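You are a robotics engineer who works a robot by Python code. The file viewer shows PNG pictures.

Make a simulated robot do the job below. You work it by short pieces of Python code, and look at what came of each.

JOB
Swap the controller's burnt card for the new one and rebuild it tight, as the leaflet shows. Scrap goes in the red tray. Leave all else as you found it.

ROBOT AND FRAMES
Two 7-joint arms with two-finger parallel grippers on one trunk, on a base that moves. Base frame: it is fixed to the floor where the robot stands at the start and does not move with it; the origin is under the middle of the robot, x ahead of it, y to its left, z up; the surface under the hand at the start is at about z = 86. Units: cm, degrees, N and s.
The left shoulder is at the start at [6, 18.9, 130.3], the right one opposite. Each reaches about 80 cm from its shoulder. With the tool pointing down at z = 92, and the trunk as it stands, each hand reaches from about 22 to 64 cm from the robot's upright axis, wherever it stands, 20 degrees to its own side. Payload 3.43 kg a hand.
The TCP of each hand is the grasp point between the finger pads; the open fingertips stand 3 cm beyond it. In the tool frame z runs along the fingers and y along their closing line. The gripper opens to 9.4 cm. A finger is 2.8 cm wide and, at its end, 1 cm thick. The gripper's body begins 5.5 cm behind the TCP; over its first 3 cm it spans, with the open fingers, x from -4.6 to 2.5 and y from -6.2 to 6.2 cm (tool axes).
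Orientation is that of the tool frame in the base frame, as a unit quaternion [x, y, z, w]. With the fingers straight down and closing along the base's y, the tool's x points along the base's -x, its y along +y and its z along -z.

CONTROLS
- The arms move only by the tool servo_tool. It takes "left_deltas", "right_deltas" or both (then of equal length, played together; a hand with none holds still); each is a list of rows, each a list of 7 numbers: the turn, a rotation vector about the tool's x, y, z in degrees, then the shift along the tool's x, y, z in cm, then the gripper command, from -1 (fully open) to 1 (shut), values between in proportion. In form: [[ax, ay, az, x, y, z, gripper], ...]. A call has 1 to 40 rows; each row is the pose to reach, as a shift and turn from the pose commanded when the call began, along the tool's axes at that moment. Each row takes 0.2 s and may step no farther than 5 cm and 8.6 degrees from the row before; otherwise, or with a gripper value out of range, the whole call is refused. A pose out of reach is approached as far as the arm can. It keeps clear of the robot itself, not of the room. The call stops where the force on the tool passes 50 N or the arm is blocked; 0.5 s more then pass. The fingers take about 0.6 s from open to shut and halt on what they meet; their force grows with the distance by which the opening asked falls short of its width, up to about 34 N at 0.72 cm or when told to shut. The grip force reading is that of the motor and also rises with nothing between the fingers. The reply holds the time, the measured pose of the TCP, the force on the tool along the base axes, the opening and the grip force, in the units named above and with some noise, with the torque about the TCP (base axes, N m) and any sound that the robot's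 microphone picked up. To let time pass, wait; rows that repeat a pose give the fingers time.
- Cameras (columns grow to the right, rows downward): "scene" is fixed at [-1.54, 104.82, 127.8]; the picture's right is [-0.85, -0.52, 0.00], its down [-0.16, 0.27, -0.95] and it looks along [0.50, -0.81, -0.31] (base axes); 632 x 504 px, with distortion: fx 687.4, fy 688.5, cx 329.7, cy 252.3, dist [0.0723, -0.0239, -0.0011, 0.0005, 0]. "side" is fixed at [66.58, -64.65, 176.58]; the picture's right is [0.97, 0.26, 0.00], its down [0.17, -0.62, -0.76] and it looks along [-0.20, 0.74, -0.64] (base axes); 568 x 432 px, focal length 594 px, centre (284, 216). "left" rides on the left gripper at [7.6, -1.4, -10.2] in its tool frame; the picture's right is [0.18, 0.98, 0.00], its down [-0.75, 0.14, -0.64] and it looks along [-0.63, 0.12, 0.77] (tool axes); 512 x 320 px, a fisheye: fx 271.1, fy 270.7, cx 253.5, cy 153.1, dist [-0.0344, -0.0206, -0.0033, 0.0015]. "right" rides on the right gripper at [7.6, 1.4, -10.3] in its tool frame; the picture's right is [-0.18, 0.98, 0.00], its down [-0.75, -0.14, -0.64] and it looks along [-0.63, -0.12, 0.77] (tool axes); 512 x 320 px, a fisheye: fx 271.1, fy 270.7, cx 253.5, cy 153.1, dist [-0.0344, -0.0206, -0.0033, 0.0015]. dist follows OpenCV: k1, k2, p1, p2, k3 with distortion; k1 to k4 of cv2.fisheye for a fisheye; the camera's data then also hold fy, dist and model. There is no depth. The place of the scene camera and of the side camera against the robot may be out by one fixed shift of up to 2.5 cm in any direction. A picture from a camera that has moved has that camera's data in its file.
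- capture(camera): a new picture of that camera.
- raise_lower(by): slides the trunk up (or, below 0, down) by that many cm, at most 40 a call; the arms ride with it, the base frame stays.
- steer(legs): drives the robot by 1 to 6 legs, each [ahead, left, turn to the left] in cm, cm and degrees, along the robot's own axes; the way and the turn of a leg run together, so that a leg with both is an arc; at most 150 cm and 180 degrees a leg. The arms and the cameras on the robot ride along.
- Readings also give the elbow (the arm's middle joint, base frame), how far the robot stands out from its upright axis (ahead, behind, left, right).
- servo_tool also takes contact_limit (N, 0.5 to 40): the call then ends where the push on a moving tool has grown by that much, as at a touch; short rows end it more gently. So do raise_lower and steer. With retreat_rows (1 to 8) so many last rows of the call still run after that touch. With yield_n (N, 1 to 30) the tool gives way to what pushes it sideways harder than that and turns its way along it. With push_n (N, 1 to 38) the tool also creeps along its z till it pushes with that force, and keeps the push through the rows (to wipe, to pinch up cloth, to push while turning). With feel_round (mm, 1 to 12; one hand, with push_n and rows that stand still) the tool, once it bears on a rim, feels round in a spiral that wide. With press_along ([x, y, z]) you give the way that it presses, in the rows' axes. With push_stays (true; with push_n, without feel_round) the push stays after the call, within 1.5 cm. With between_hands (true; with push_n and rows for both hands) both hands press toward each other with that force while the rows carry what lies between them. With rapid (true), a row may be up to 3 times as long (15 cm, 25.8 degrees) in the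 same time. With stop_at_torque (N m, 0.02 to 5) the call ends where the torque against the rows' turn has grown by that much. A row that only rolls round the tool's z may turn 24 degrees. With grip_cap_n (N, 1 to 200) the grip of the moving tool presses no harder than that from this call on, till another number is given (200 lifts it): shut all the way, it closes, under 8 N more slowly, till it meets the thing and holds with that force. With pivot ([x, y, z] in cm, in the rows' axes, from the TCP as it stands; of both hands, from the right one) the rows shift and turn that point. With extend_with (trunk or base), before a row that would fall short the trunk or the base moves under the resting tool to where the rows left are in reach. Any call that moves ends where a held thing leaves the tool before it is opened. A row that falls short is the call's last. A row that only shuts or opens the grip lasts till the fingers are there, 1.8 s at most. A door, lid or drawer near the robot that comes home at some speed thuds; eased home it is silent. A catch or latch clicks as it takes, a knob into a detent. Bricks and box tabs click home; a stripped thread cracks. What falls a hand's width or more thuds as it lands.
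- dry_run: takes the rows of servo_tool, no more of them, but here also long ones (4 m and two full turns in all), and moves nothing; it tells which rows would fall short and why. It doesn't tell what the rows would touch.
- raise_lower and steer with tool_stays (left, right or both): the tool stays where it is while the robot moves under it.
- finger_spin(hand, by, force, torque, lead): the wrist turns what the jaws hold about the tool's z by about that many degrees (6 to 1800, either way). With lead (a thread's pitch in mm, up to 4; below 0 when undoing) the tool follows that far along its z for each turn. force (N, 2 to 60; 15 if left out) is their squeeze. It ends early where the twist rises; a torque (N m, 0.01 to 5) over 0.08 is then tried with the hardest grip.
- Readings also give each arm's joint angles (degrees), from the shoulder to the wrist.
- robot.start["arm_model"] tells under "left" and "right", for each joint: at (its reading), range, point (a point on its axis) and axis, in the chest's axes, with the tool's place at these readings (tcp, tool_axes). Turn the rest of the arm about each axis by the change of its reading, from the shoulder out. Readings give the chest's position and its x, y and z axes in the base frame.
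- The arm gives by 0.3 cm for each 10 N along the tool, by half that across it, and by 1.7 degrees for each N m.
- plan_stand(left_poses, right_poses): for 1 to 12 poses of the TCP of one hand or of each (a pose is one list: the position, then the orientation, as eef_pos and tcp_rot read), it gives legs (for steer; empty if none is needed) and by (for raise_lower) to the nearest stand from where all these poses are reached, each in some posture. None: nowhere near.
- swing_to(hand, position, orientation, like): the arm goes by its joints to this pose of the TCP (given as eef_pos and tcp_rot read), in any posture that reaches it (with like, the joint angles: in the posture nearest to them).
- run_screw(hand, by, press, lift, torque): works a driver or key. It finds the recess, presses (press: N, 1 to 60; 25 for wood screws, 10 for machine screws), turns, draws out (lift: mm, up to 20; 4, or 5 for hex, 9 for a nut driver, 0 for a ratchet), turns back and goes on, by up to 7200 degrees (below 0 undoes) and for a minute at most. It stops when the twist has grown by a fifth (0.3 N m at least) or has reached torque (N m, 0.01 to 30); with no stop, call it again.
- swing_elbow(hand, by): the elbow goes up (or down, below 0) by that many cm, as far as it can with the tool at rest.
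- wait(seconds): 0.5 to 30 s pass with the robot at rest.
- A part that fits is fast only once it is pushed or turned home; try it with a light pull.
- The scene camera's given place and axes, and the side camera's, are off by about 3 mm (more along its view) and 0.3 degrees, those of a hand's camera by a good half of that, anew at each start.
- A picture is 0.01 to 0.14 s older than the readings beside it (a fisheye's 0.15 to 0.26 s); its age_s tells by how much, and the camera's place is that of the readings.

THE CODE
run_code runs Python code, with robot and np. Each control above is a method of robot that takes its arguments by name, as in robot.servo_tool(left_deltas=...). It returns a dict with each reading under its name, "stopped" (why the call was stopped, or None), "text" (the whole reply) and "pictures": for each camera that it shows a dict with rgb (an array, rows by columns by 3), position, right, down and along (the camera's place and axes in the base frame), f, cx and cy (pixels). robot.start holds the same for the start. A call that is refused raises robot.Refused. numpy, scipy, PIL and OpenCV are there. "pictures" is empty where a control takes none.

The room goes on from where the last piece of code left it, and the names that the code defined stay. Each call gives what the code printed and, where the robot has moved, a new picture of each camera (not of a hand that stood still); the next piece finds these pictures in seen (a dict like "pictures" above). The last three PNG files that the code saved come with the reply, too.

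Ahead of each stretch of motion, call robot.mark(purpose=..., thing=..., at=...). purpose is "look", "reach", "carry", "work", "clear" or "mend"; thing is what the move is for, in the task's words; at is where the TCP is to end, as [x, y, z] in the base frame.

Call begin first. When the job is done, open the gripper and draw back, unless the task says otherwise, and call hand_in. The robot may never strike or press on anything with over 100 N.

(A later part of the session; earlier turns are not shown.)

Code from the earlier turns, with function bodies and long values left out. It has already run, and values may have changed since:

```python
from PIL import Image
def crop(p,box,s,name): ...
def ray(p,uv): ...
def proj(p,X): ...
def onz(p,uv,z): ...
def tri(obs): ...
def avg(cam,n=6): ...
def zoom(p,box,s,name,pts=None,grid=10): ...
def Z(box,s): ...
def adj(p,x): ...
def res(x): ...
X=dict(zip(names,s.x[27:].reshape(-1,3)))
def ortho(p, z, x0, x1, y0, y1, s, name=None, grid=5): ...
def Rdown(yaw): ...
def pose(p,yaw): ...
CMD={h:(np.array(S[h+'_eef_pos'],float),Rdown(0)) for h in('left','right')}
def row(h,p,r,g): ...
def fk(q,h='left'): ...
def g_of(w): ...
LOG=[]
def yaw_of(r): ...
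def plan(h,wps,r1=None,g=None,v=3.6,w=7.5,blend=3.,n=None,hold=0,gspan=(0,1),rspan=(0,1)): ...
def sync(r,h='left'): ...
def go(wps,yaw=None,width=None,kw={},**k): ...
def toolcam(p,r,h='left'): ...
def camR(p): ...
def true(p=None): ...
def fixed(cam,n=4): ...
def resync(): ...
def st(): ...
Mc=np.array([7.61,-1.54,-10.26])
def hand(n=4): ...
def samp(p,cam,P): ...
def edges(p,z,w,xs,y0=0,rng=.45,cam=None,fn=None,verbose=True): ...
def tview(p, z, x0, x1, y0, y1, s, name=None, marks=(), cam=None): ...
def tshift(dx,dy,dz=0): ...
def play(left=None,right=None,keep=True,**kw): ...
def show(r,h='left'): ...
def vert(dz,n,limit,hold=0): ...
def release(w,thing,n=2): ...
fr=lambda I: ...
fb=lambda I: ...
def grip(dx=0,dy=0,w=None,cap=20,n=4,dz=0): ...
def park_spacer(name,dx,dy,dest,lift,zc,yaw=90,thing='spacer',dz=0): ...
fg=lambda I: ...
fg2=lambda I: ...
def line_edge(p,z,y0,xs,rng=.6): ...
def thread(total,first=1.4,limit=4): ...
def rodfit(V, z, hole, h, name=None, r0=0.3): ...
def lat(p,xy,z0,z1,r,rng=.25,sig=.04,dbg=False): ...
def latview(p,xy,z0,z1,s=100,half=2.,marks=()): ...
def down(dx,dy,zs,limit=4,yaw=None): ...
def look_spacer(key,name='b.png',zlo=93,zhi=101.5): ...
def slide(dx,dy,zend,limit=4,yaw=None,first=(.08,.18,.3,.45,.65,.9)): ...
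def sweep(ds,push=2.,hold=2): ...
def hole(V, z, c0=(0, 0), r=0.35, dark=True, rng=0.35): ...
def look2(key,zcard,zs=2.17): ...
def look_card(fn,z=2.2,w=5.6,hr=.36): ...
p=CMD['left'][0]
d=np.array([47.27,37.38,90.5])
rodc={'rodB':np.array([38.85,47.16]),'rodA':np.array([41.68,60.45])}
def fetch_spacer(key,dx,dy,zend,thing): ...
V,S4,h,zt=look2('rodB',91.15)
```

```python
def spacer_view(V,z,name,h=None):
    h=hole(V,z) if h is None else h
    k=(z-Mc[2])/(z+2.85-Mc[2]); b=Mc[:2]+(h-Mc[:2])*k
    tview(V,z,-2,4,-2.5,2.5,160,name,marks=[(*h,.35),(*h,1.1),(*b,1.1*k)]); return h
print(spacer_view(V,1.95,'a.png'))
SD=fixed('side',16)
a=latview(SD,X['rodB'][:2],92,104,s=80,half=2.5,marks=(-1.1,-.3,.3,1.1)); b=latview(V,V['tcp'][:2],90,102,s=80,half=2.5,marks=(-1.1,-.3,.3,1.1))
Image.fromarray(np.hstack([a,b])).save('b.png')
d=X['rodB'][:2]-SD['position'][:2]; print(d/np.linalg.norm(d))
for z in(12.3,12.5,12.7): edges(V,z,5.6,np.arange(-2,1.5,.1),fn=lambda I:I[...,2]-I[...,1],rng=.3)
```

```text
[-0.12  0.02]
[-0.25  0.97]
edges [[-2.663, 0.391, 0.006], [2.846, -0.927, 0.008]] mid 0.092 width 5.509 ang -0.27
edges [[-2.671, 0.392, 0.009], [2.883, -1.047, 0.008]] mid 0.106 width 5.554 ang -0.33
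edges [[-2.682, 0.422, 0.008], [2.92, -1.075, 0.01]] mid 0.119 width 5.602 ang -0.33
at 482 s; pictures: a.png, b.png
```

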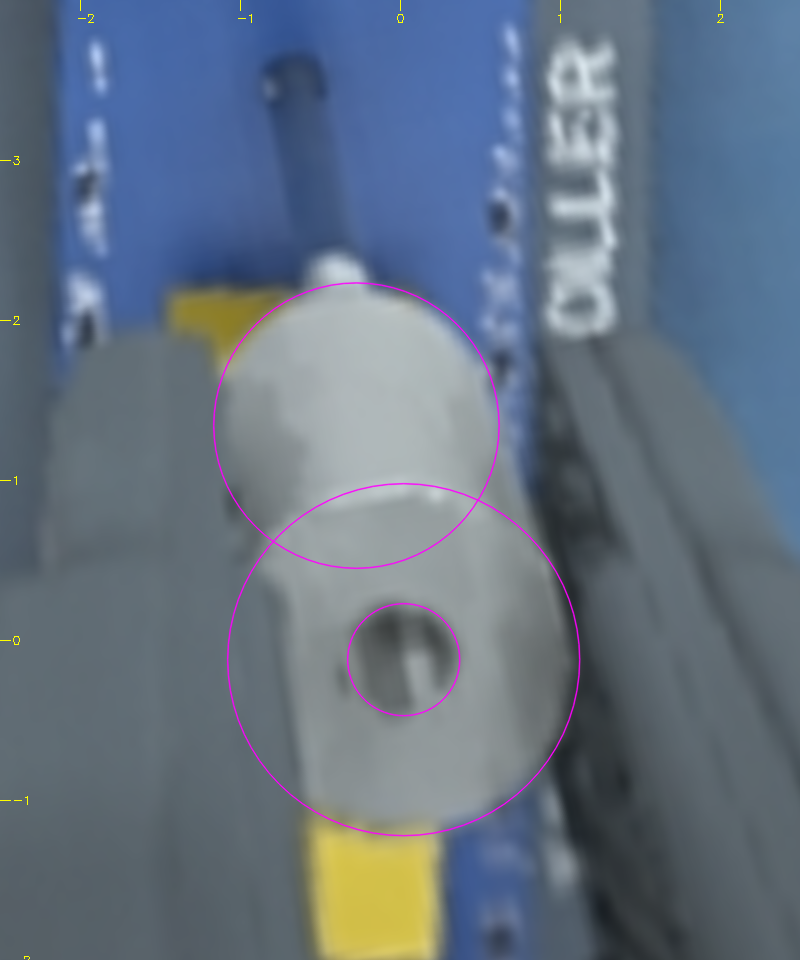

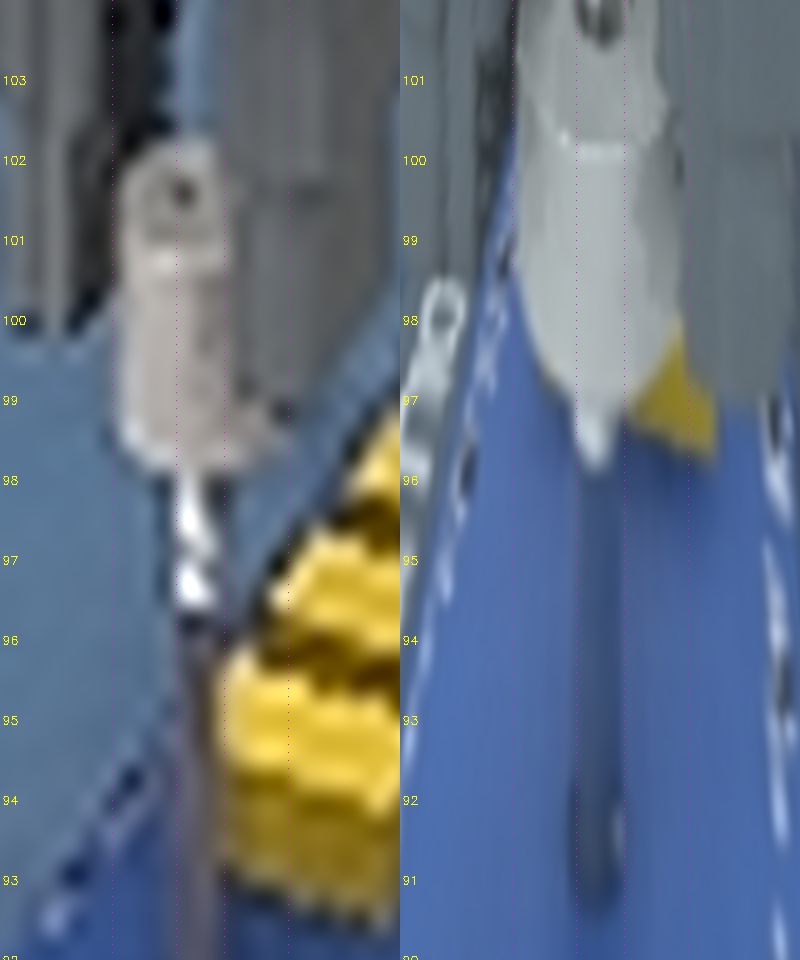

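```python
r=slide(-.04,.07,95.7,limit=4,first=(.1,.25,.45,.7,1.,1.3,1.6,1.85,2.05,2.25,2.5))
S4=fixed('scene',4); zoom(S4,(130,280,380,504),5,'a.png'); st();
if CMD['left'][0][2]>98: V,S4,h,zt=look2('rodB',91.0,1.95)
```

```text
t484.5 cmd [ 38.8   46.97 101.6 ] pos [ 39.05  47.03 101.61] yaw 78.6 F [-0.4, 1.2, 1.2] M [0.04, 0.03, -0.02] w 2.06 ff 12.4 | stop: stopped in row 12 (left hand): the force on the tool changed by as much as was asked; the 
   true [ 39.05  46.99 101.59] yaw 78.41 lean [0.15 0.15]
[ 39.05  46.99 101.59] zt 101.60 78.40656932679167 [0.15 0.15]
spacer in hand [-0.13  0.01]
scene lateral (np.float64(-0.025000000000032552), np.float64(2.1899999999999533))
at 485 s; pictures: scene, left, side, a.png, b.png
```

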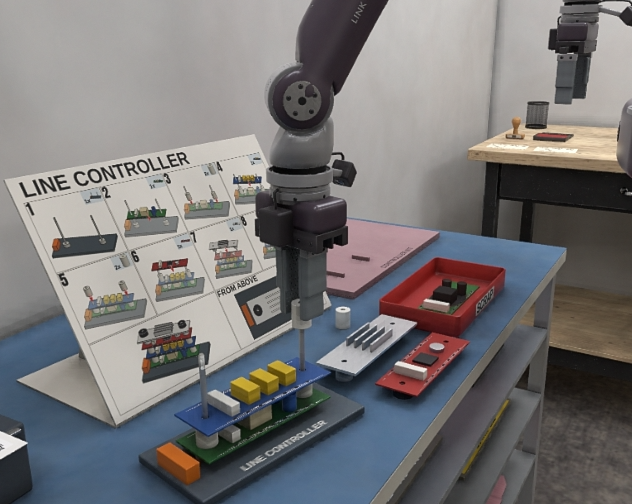

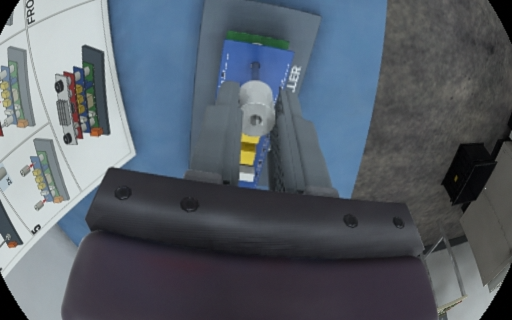

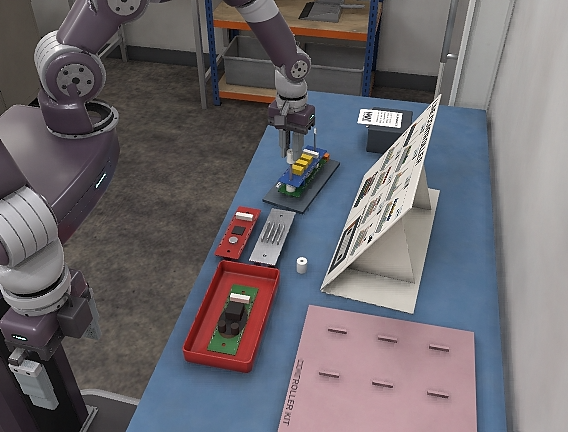

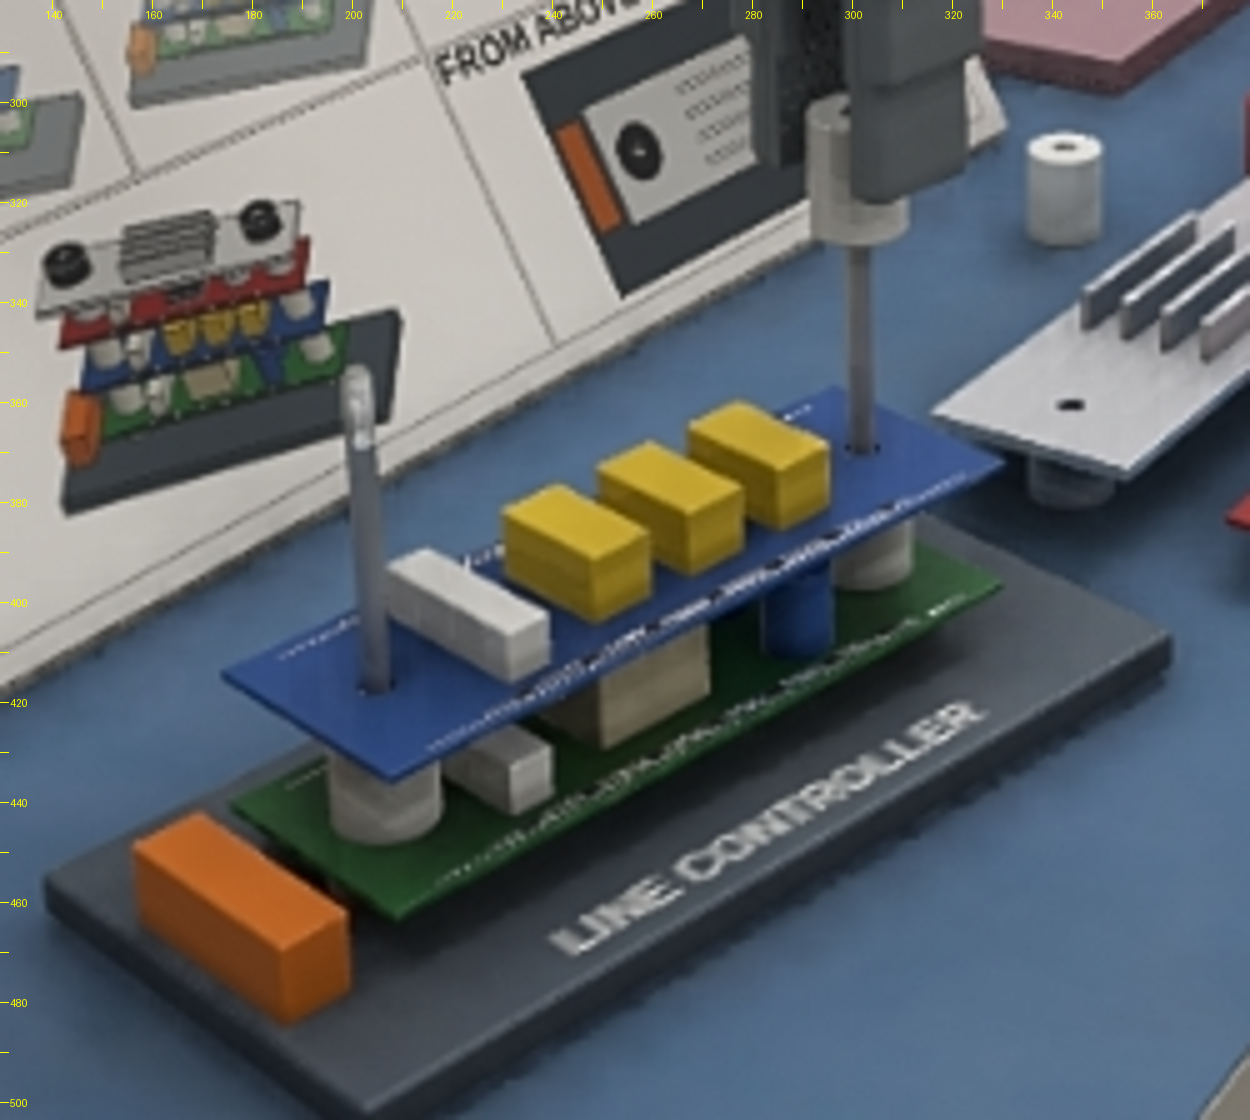

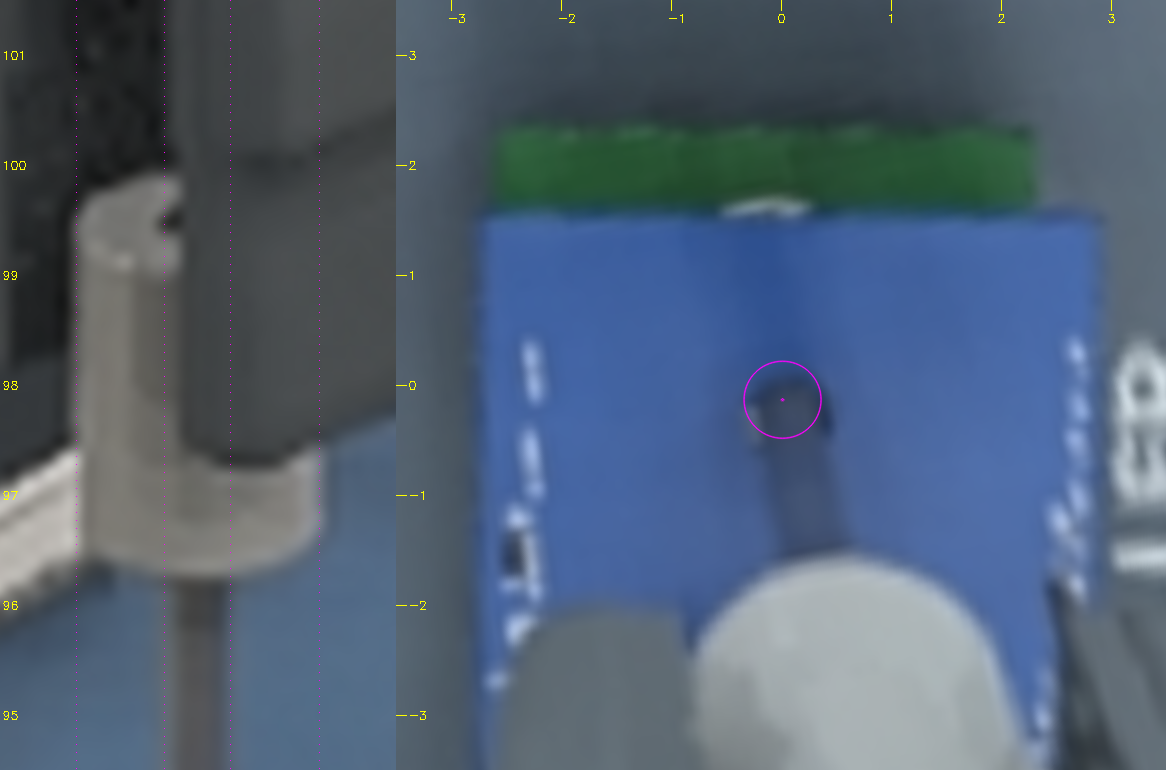

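```python
robot.mark(purpose='work',thing='upper spacer',at=[38.75,47.1,101.4])
u=np.array([-.42,.9])
r,sank=sweep([u*k for k in(.03,.06,.09,.12,.15)])
if sank>.1:
    robot.mark(purpose='carry',thing='upper spacer',at=[38.75,47.1,96.05])
    r=slide(0,0,95.7,limit=5)
S4=fixed('scene',4); zoom(S4,(130,280,380,504),5,'a.png'); st();
```

```text
t486.3 cmd [ 38.74  47.1  101.33] pos [ 38.95  47.15 101.26] yaw 78.6 F [0.2, 0.0, -1.3] M [0.02, 0.03, 0.0] w 2.06 ff 13.1 | stop: 
   sank 0.27
t490.4 cmd [38.74 47.1  96.13] pos [39.02 47.21 96.11] yaw 78.6 F [0.1, 0.2, 0.6] M [0.04, -0.01, 0.02] w 2.06 ff 13.1 | stop: stopped in row 17 (left hand): the force on the tool changed by as much as was asked; the 
   true [38.94 47.2  96.15] yaw 78.28 lean [0.2  0.18]
at 490 s; pictures: scene, left, side, a.png
```

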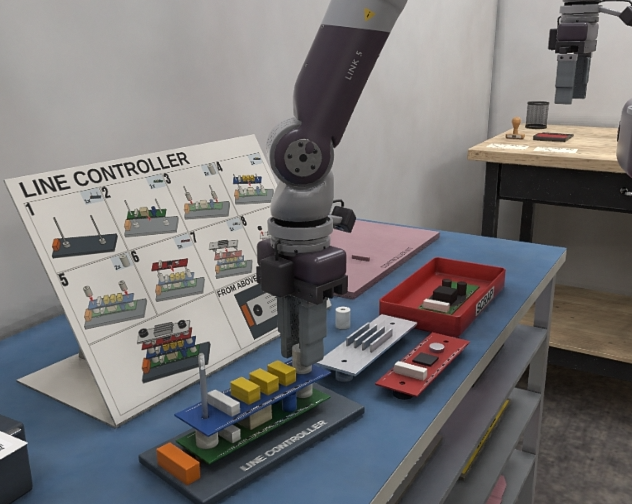

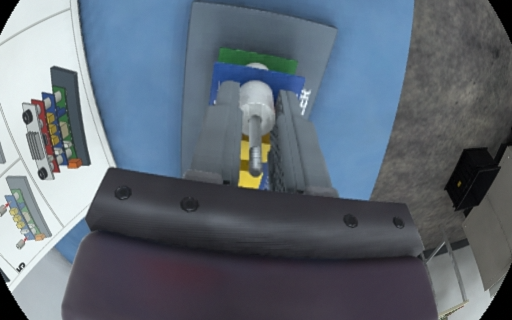

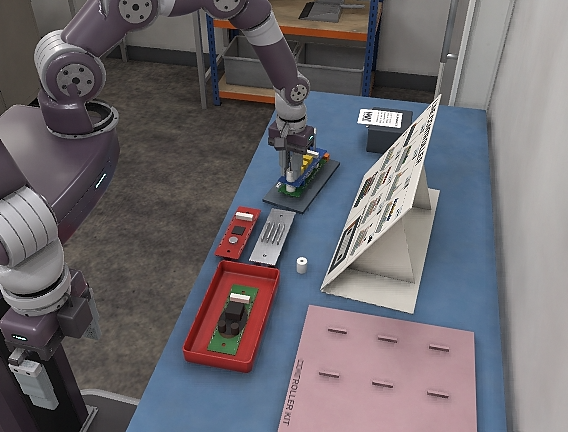

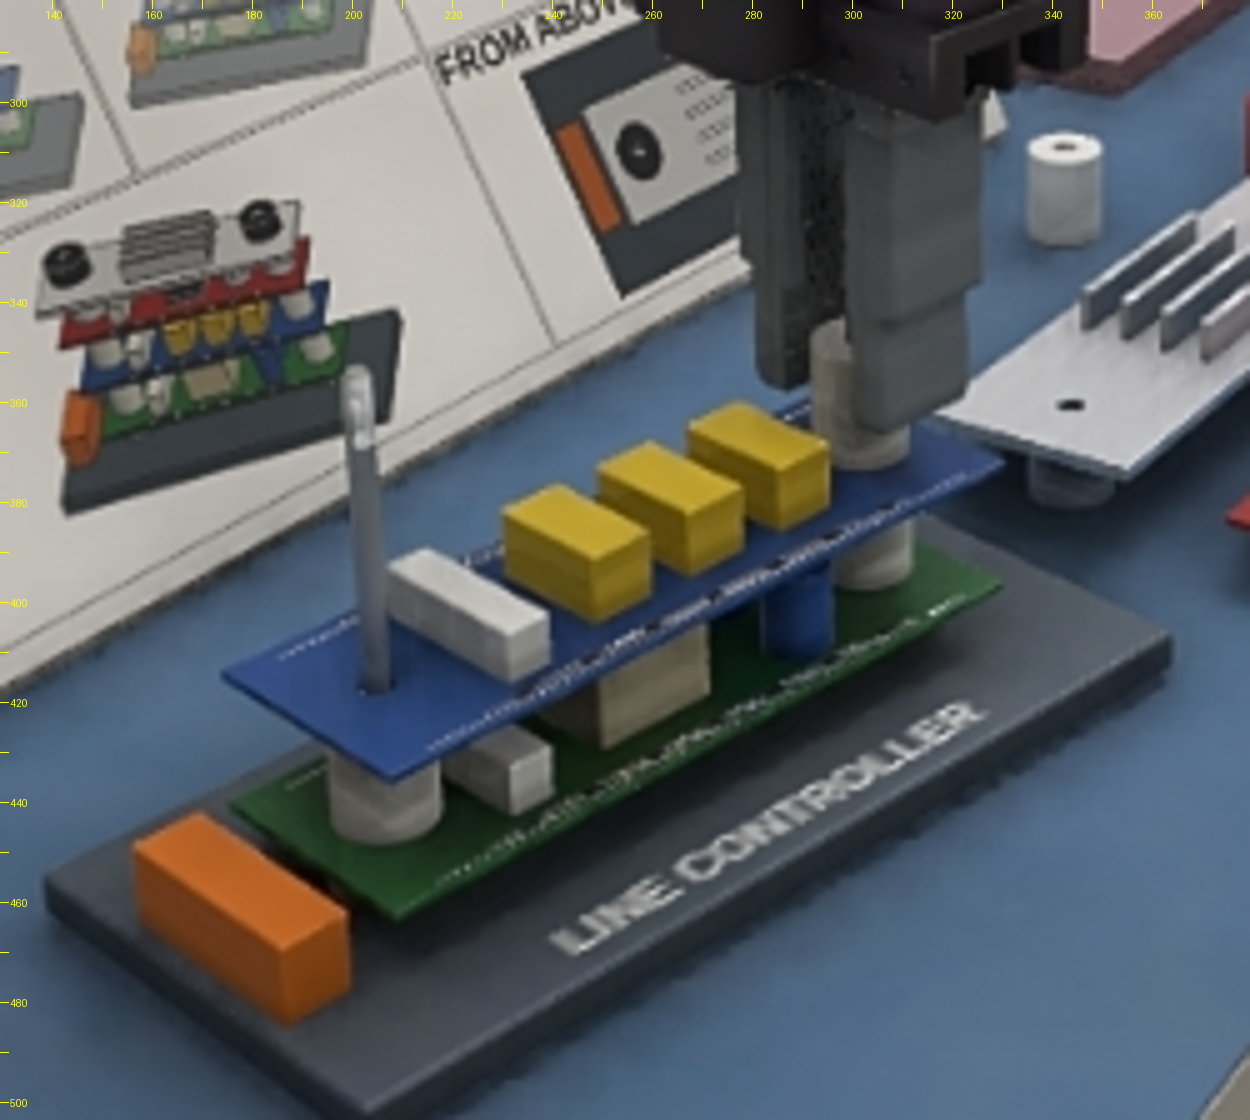

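```python
release(3.8,'upper spacer')
p=CMD['left'][0]; d=np.array([47.22,23.85,90.6])
robot.mark(purpose='reach',thing='other upper spacer',at=list(d))
r=go([[p[0],p[1],103.3],[d[0],d[1],103.3],d],blend=2.5,hold=1)
V=hand(); print(V['tcp'],yaw_of(V['q']))
print(spacer_view(V,2.17,'a.png'))
```

```text
t491.1 cmd [38.74 47.1  96.13] pos [38.96 47.08 96.04] yaw 78.6 F [-0.4, -0.5, -0.1] M [-0.02, 0.01, 0.0] w 3.8 ff 0.2 | stop: 
t495.6 cmd [47.22 23.85 90.6 ] pos [47.63 23.72 90.57] yaw 78.6 F [-0.6, 0.2, 0.0] M [-0.01, -0.01, 0.01] w 3.8 ff 0.0 | stop: 
[47.5  23.93 90.74] 78.43156695250077
[-0.15  0.09]
at 496 s; pictures: scene, left, side, a.png
```

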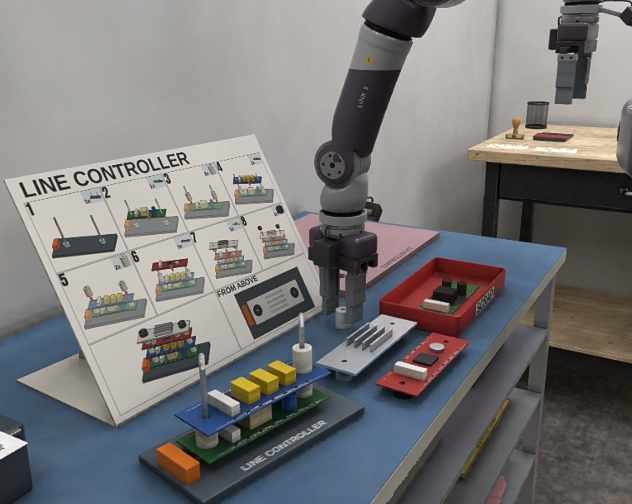

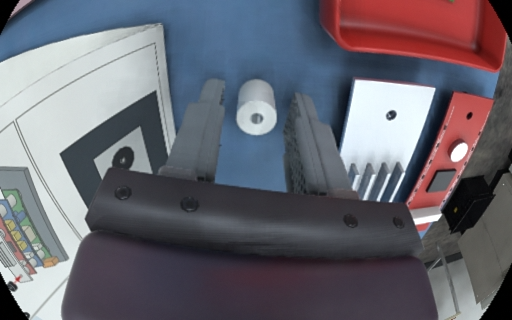

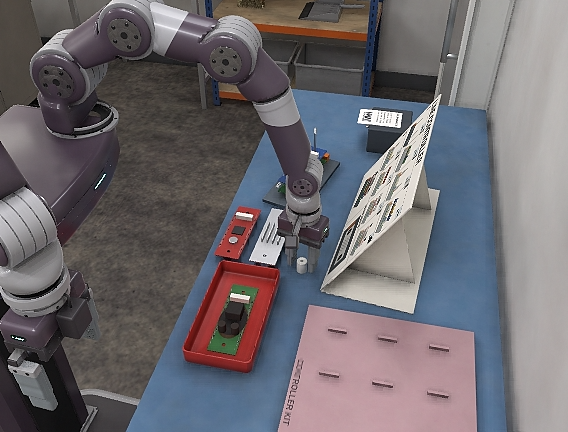

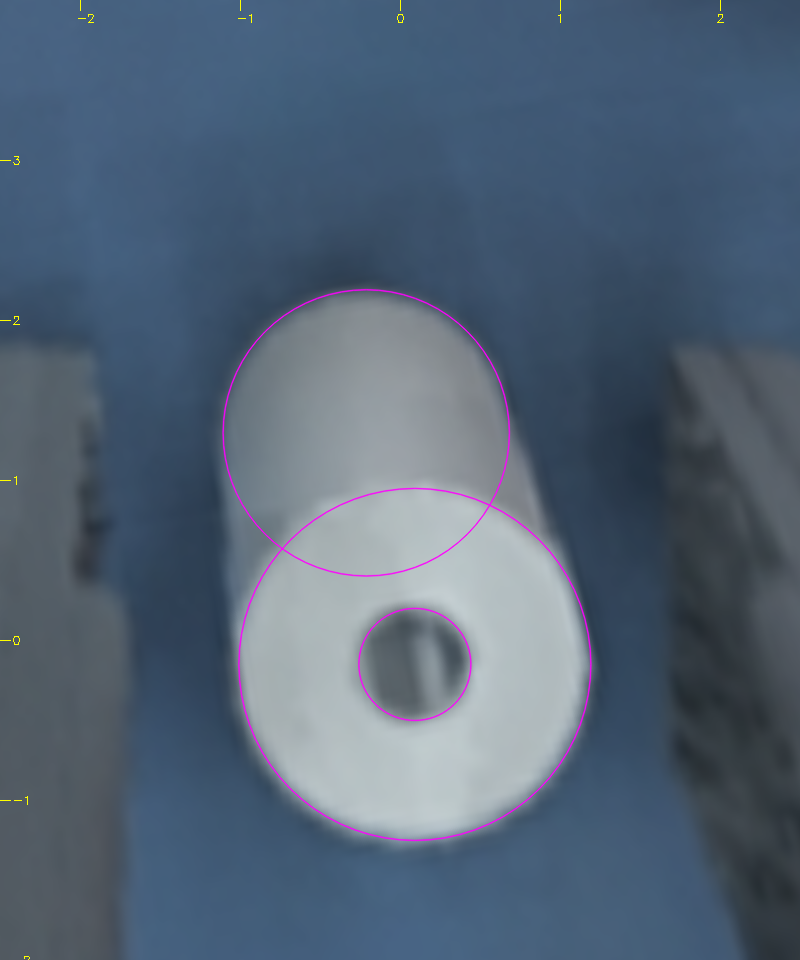

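```python
rodc={'rodB':np.array([38.77,47.23]),'rodA':np.array([41.59,60.50])}
fetch_spacer('rodA',0,.05,96.3,'other upper spacer')
V,S4,h,zt=look2('rodA',91.0)
print(spacer_view(V,2.17,'a.png'))
```

```text
t497.6 cmd [47.17 23.86 90.6 ] pos [47.59 23.8  90.54] yaw 78.6 F [0.2, 0.0, 0.7] M [0.01, 0.0, 0.02] w 2.09 ff 13.8 | stop: 
in hand [-0.05  0.04]
t503.1 cmd [ 41.62  60.44 103.75] pos [ 41.77  60.41 103.73] yaw 78.6 F [0.3, 0.4, -0.2] M [0.02, -0.03, 0.01] w 2.09 ff 12.9 | stop: 
[ 41.58  60.51 103.75] zt 103.75 78.49207044730255 [0.11 0.31]
spacer in hand [-0.04  0.04]
scene lateral (np.float64(-0.09250000000003111), np.float64(2.194999999999953))
[-0.04  0.04]
at 503 s; pictures: scene, left, side, b.png, a.png
```

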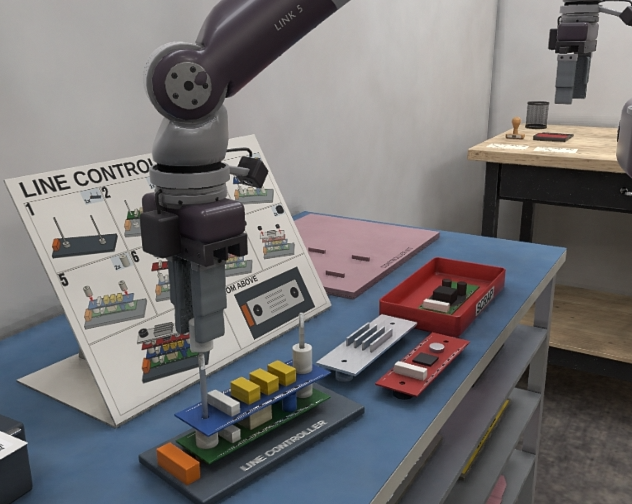

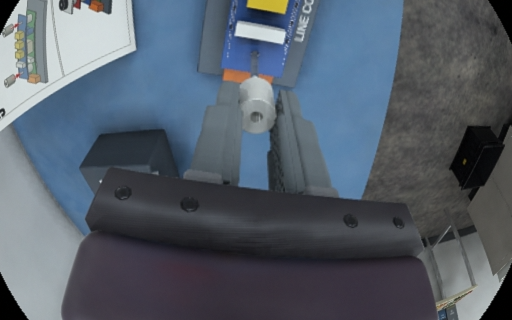

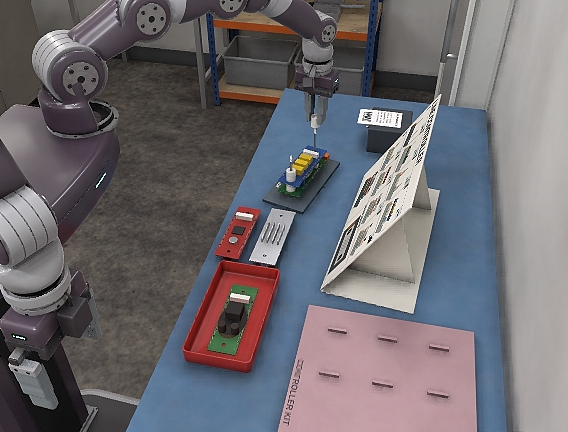

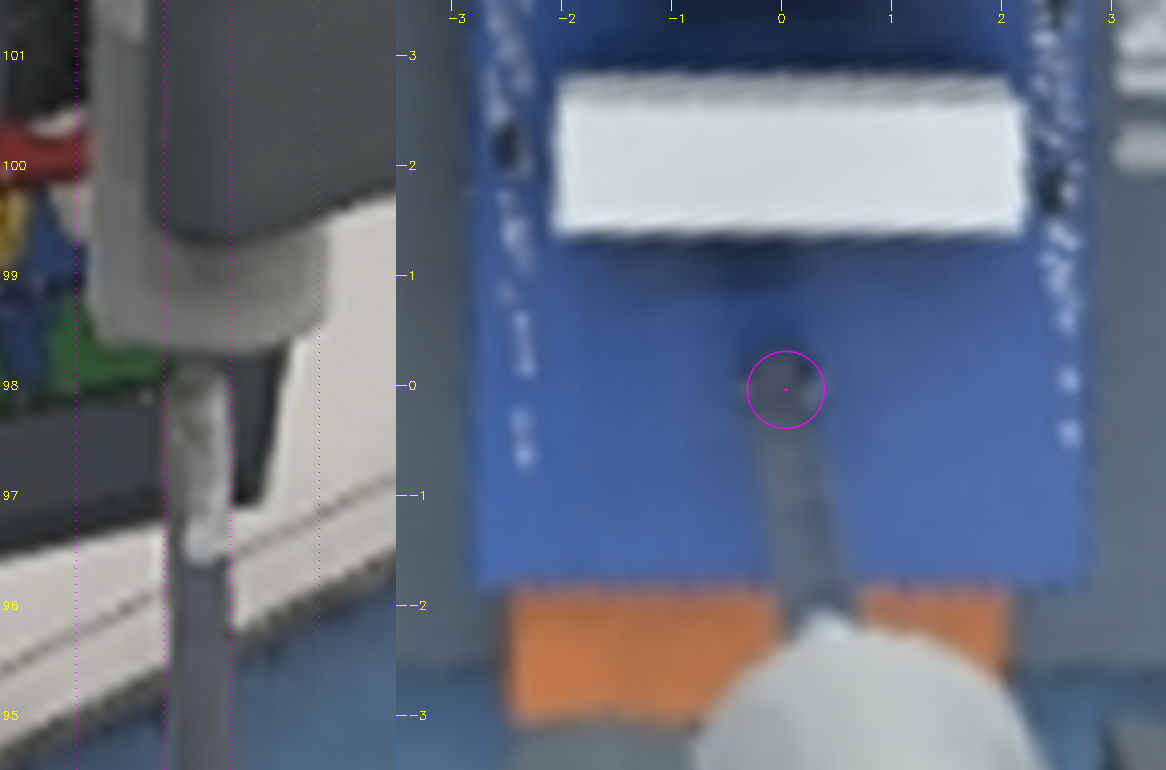

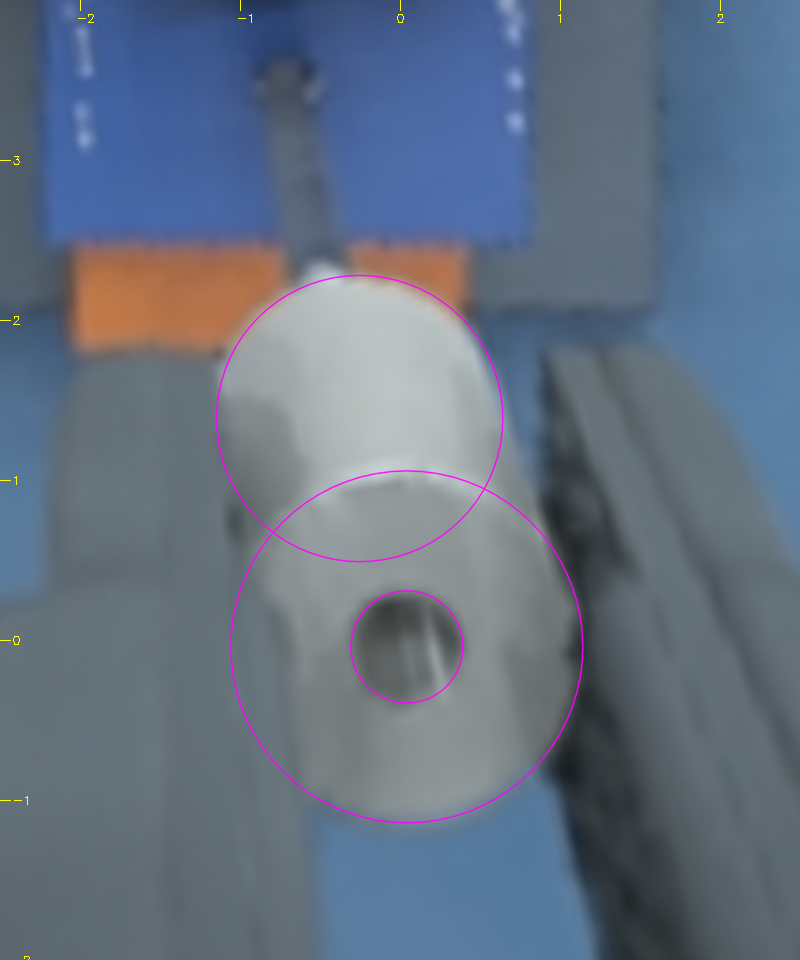

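```python
r=slide(.10,-.015,95.9,limit=4,first=(.1,.25,.45,.7,1.,1.3,1.6,1.8,2.0,2.25))
S4=fixed('scene',4); zoom(S4,(130,280,380,504),5,'a.png'); st();
if CMD['left'][0][2]>98: V,S4,h,zt=look2('rodA',91.0)
```

```text
t505.9 cmd [ 41.72  60.43 101.59] pos [ 41.81  60.43 101.52] yaw 78.4 F [-0.9, 3.0, -1.5] M [0.07, -0.03, 0.01] w 2.09 ff 13.4 | stop: stopped in row 12 (left hand): the force on the tool changed by as much as was asked; the 
   true [ 41.8   60.63 101.65] yaw 78.36 lean [0.09 0.4 ]
[ 41.8   60.63 101.65] zt 101.59 78.35824142245161 [0.09 0.4 ]
spacer in hand [-0.04  0.04]
scene lateral (np.float64(-0.04000000000003223), np.float64(2.149999999999954))
at 506 s; pictures: scene, left, side, a.png, b.png
```

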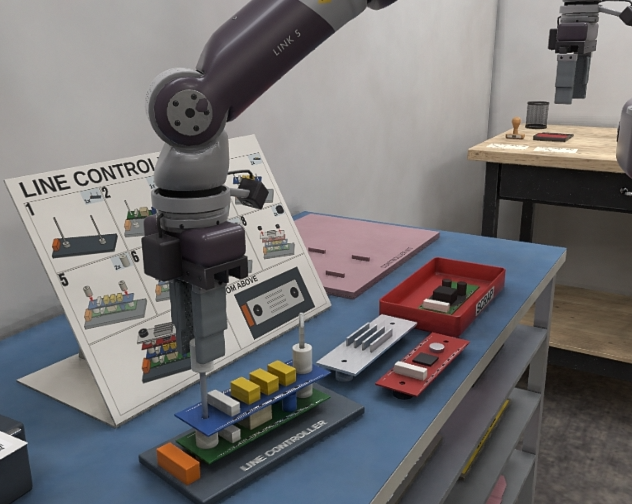

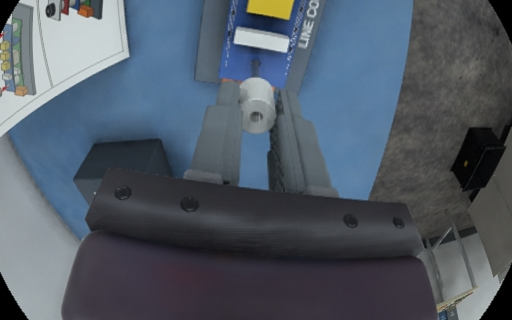

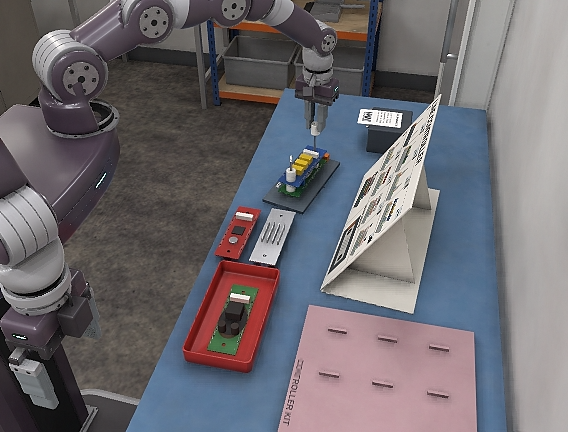

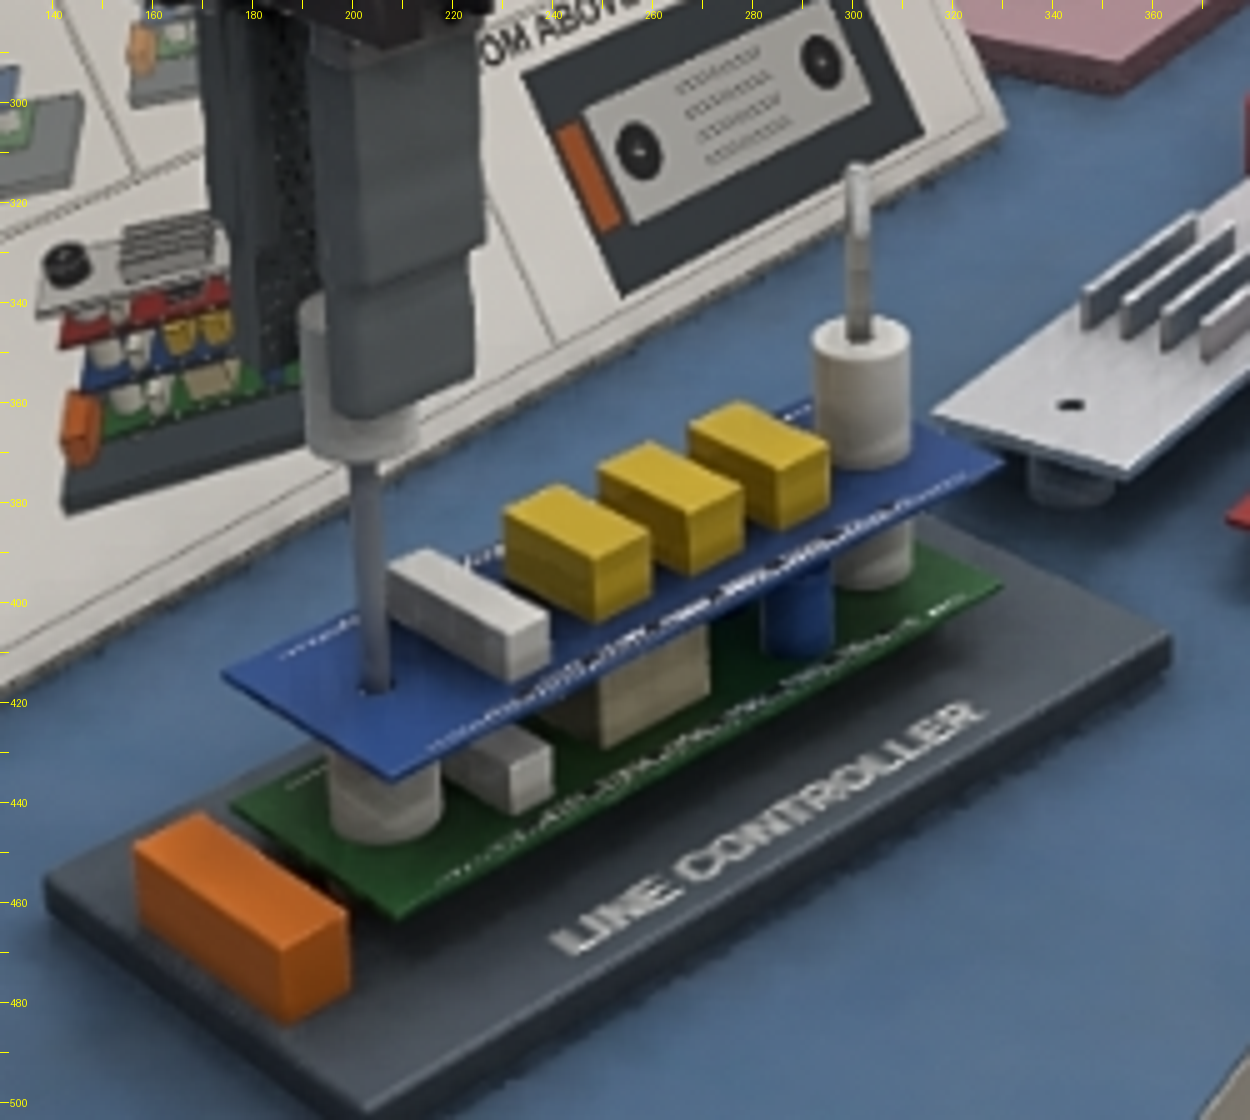

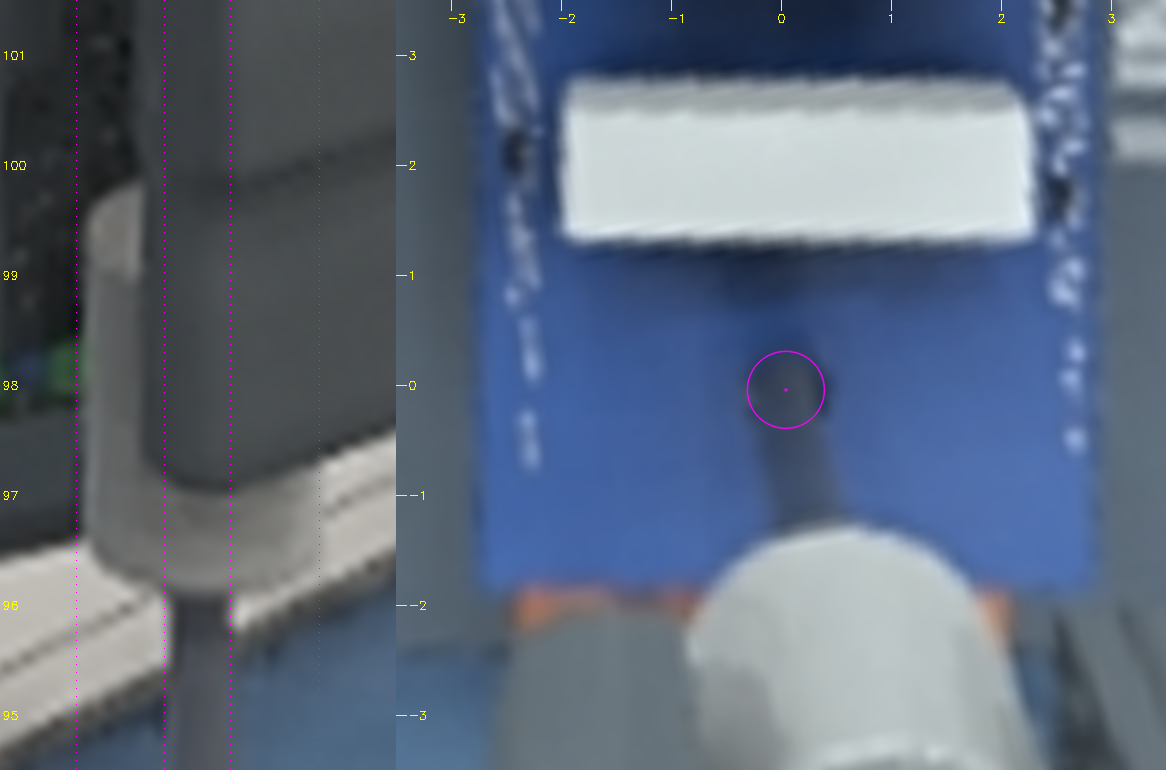

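```python
r=slide(-.03,.10,95.9,limit=6,first=(0,.05,.15,.3,.5,.8))
S4=fixed('scene',4); zoom(S4,(130,280,380,504),5,'a.png'); st();
```

```text
t507.7 cmd [ 41.69  60.53 101.6 ] pos [ 41.75  60.42 101.62] yaw 78.6 F [0.0, -0.4, 0.4] M [0.03, -0.02, 0.02] w 2.09 ff 13.3 | stop: stopped in row 6 (left hand): the force on the tool changed by as much as was asked; the c
   true [ 41.85  60.55 101.57] yaw 78.39 lean [0.27 0.25]
at 508 s; pictures: scene, side, a.png
```

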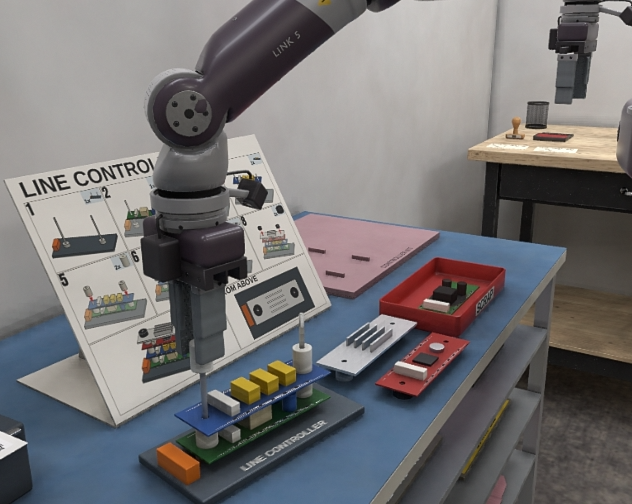

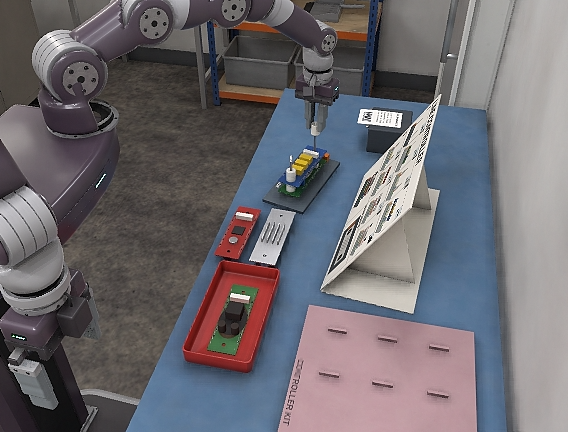

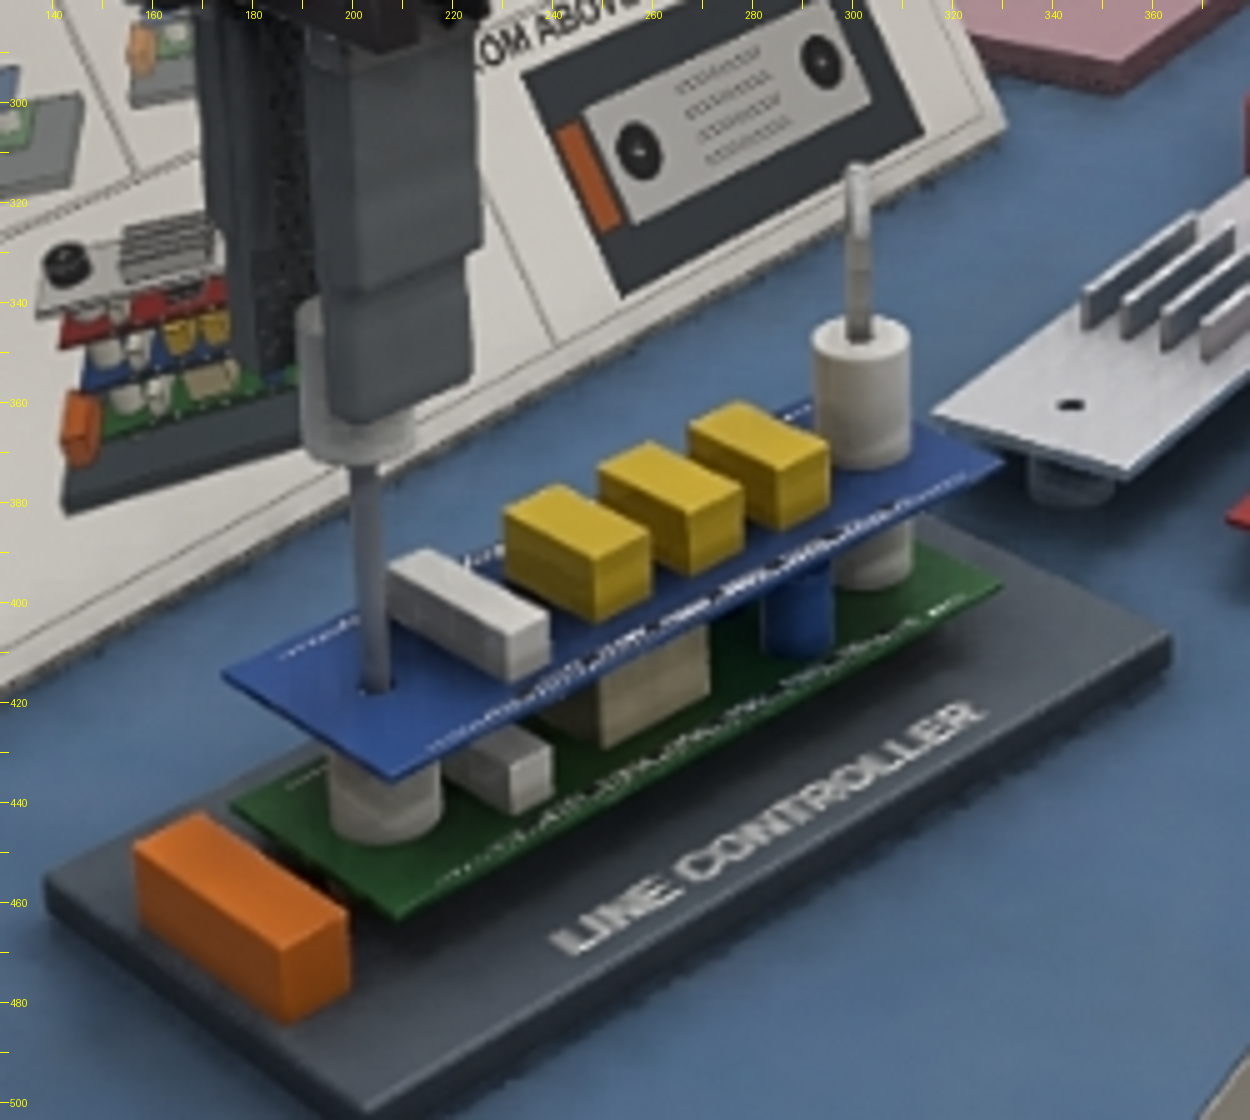

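```python
V,S4,h,zt=look2('rodA',91.0)
print([l['left_joint angles'] for l in LOG[-3:]])
```

```text
[ 41.85  60.55 101.57] zt 101.60 78.38911097005966 [0.27 0.25]
spacer in hand [-0.04  0.03]
scene lateral (np.float64(0.029999999999966276), np.float64(2.1799999999999535))
[[49.3, 63.7, 13.4, 48.5, -0.1, 54.0, 29.2], [49.2, 66.5, 13.6, 47.1, -0.2, 52.4, 29.4], [49.3, 67.2, 13.1, 46.4, 0.0, 53.0, 29.2]]
at 508 s; pictures: b.png
```

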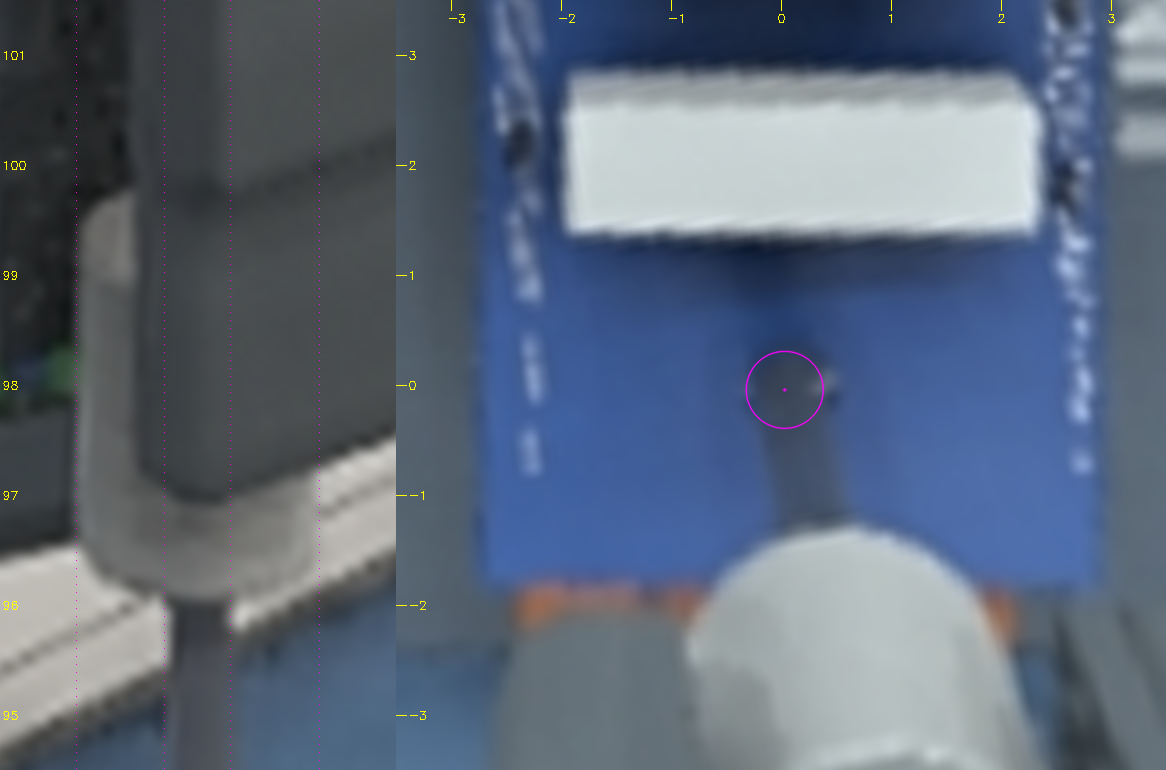

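```python
robot.mark(purpose='work',thing='other upper spacer',at=[41.6,60.55,101.3])
u=np.array([-.95,.3])
r,sank=sweep([u*k for k in(.03,.06,.09,.12,.14)])
if sank>.12:
    robot.mark(purpose='carry',thing='other upper spacer',at=[41.6,60.55,96.2])
    r=slide(0,0,95.8,limit=5)
S4=fixed('scene',4); zoom(S4,(130,280,380,504),5,'a.png'); st();
```

```text
t509.2 cmd [ 41.56  60.57 101.05] pos [ 41.62  60.47 101.04] yaw 78.4 F [1.2, -0.8, 1.1] M [-0.01, -0.08, 0.02] w 2.09 ff 13.3 | stop: 
   sank 0.54
t513.3 cmd [41.56 60.57 96.18] pos [41.65 60.56 96.16] yaw 78.6 F [0.7, 0.0, 1.5] M [0.0, -0.03, -0.02] w 2.08 ff 13.4 | stop: stopped in row 17 (left hand): the force on the tool changed by as much as was asked; the 
   true [41.76 60.64 96.2 ] yaw 78.44 lean [0.18 0.25]
at 513 s; pictures: scene, left, side, a.png
```

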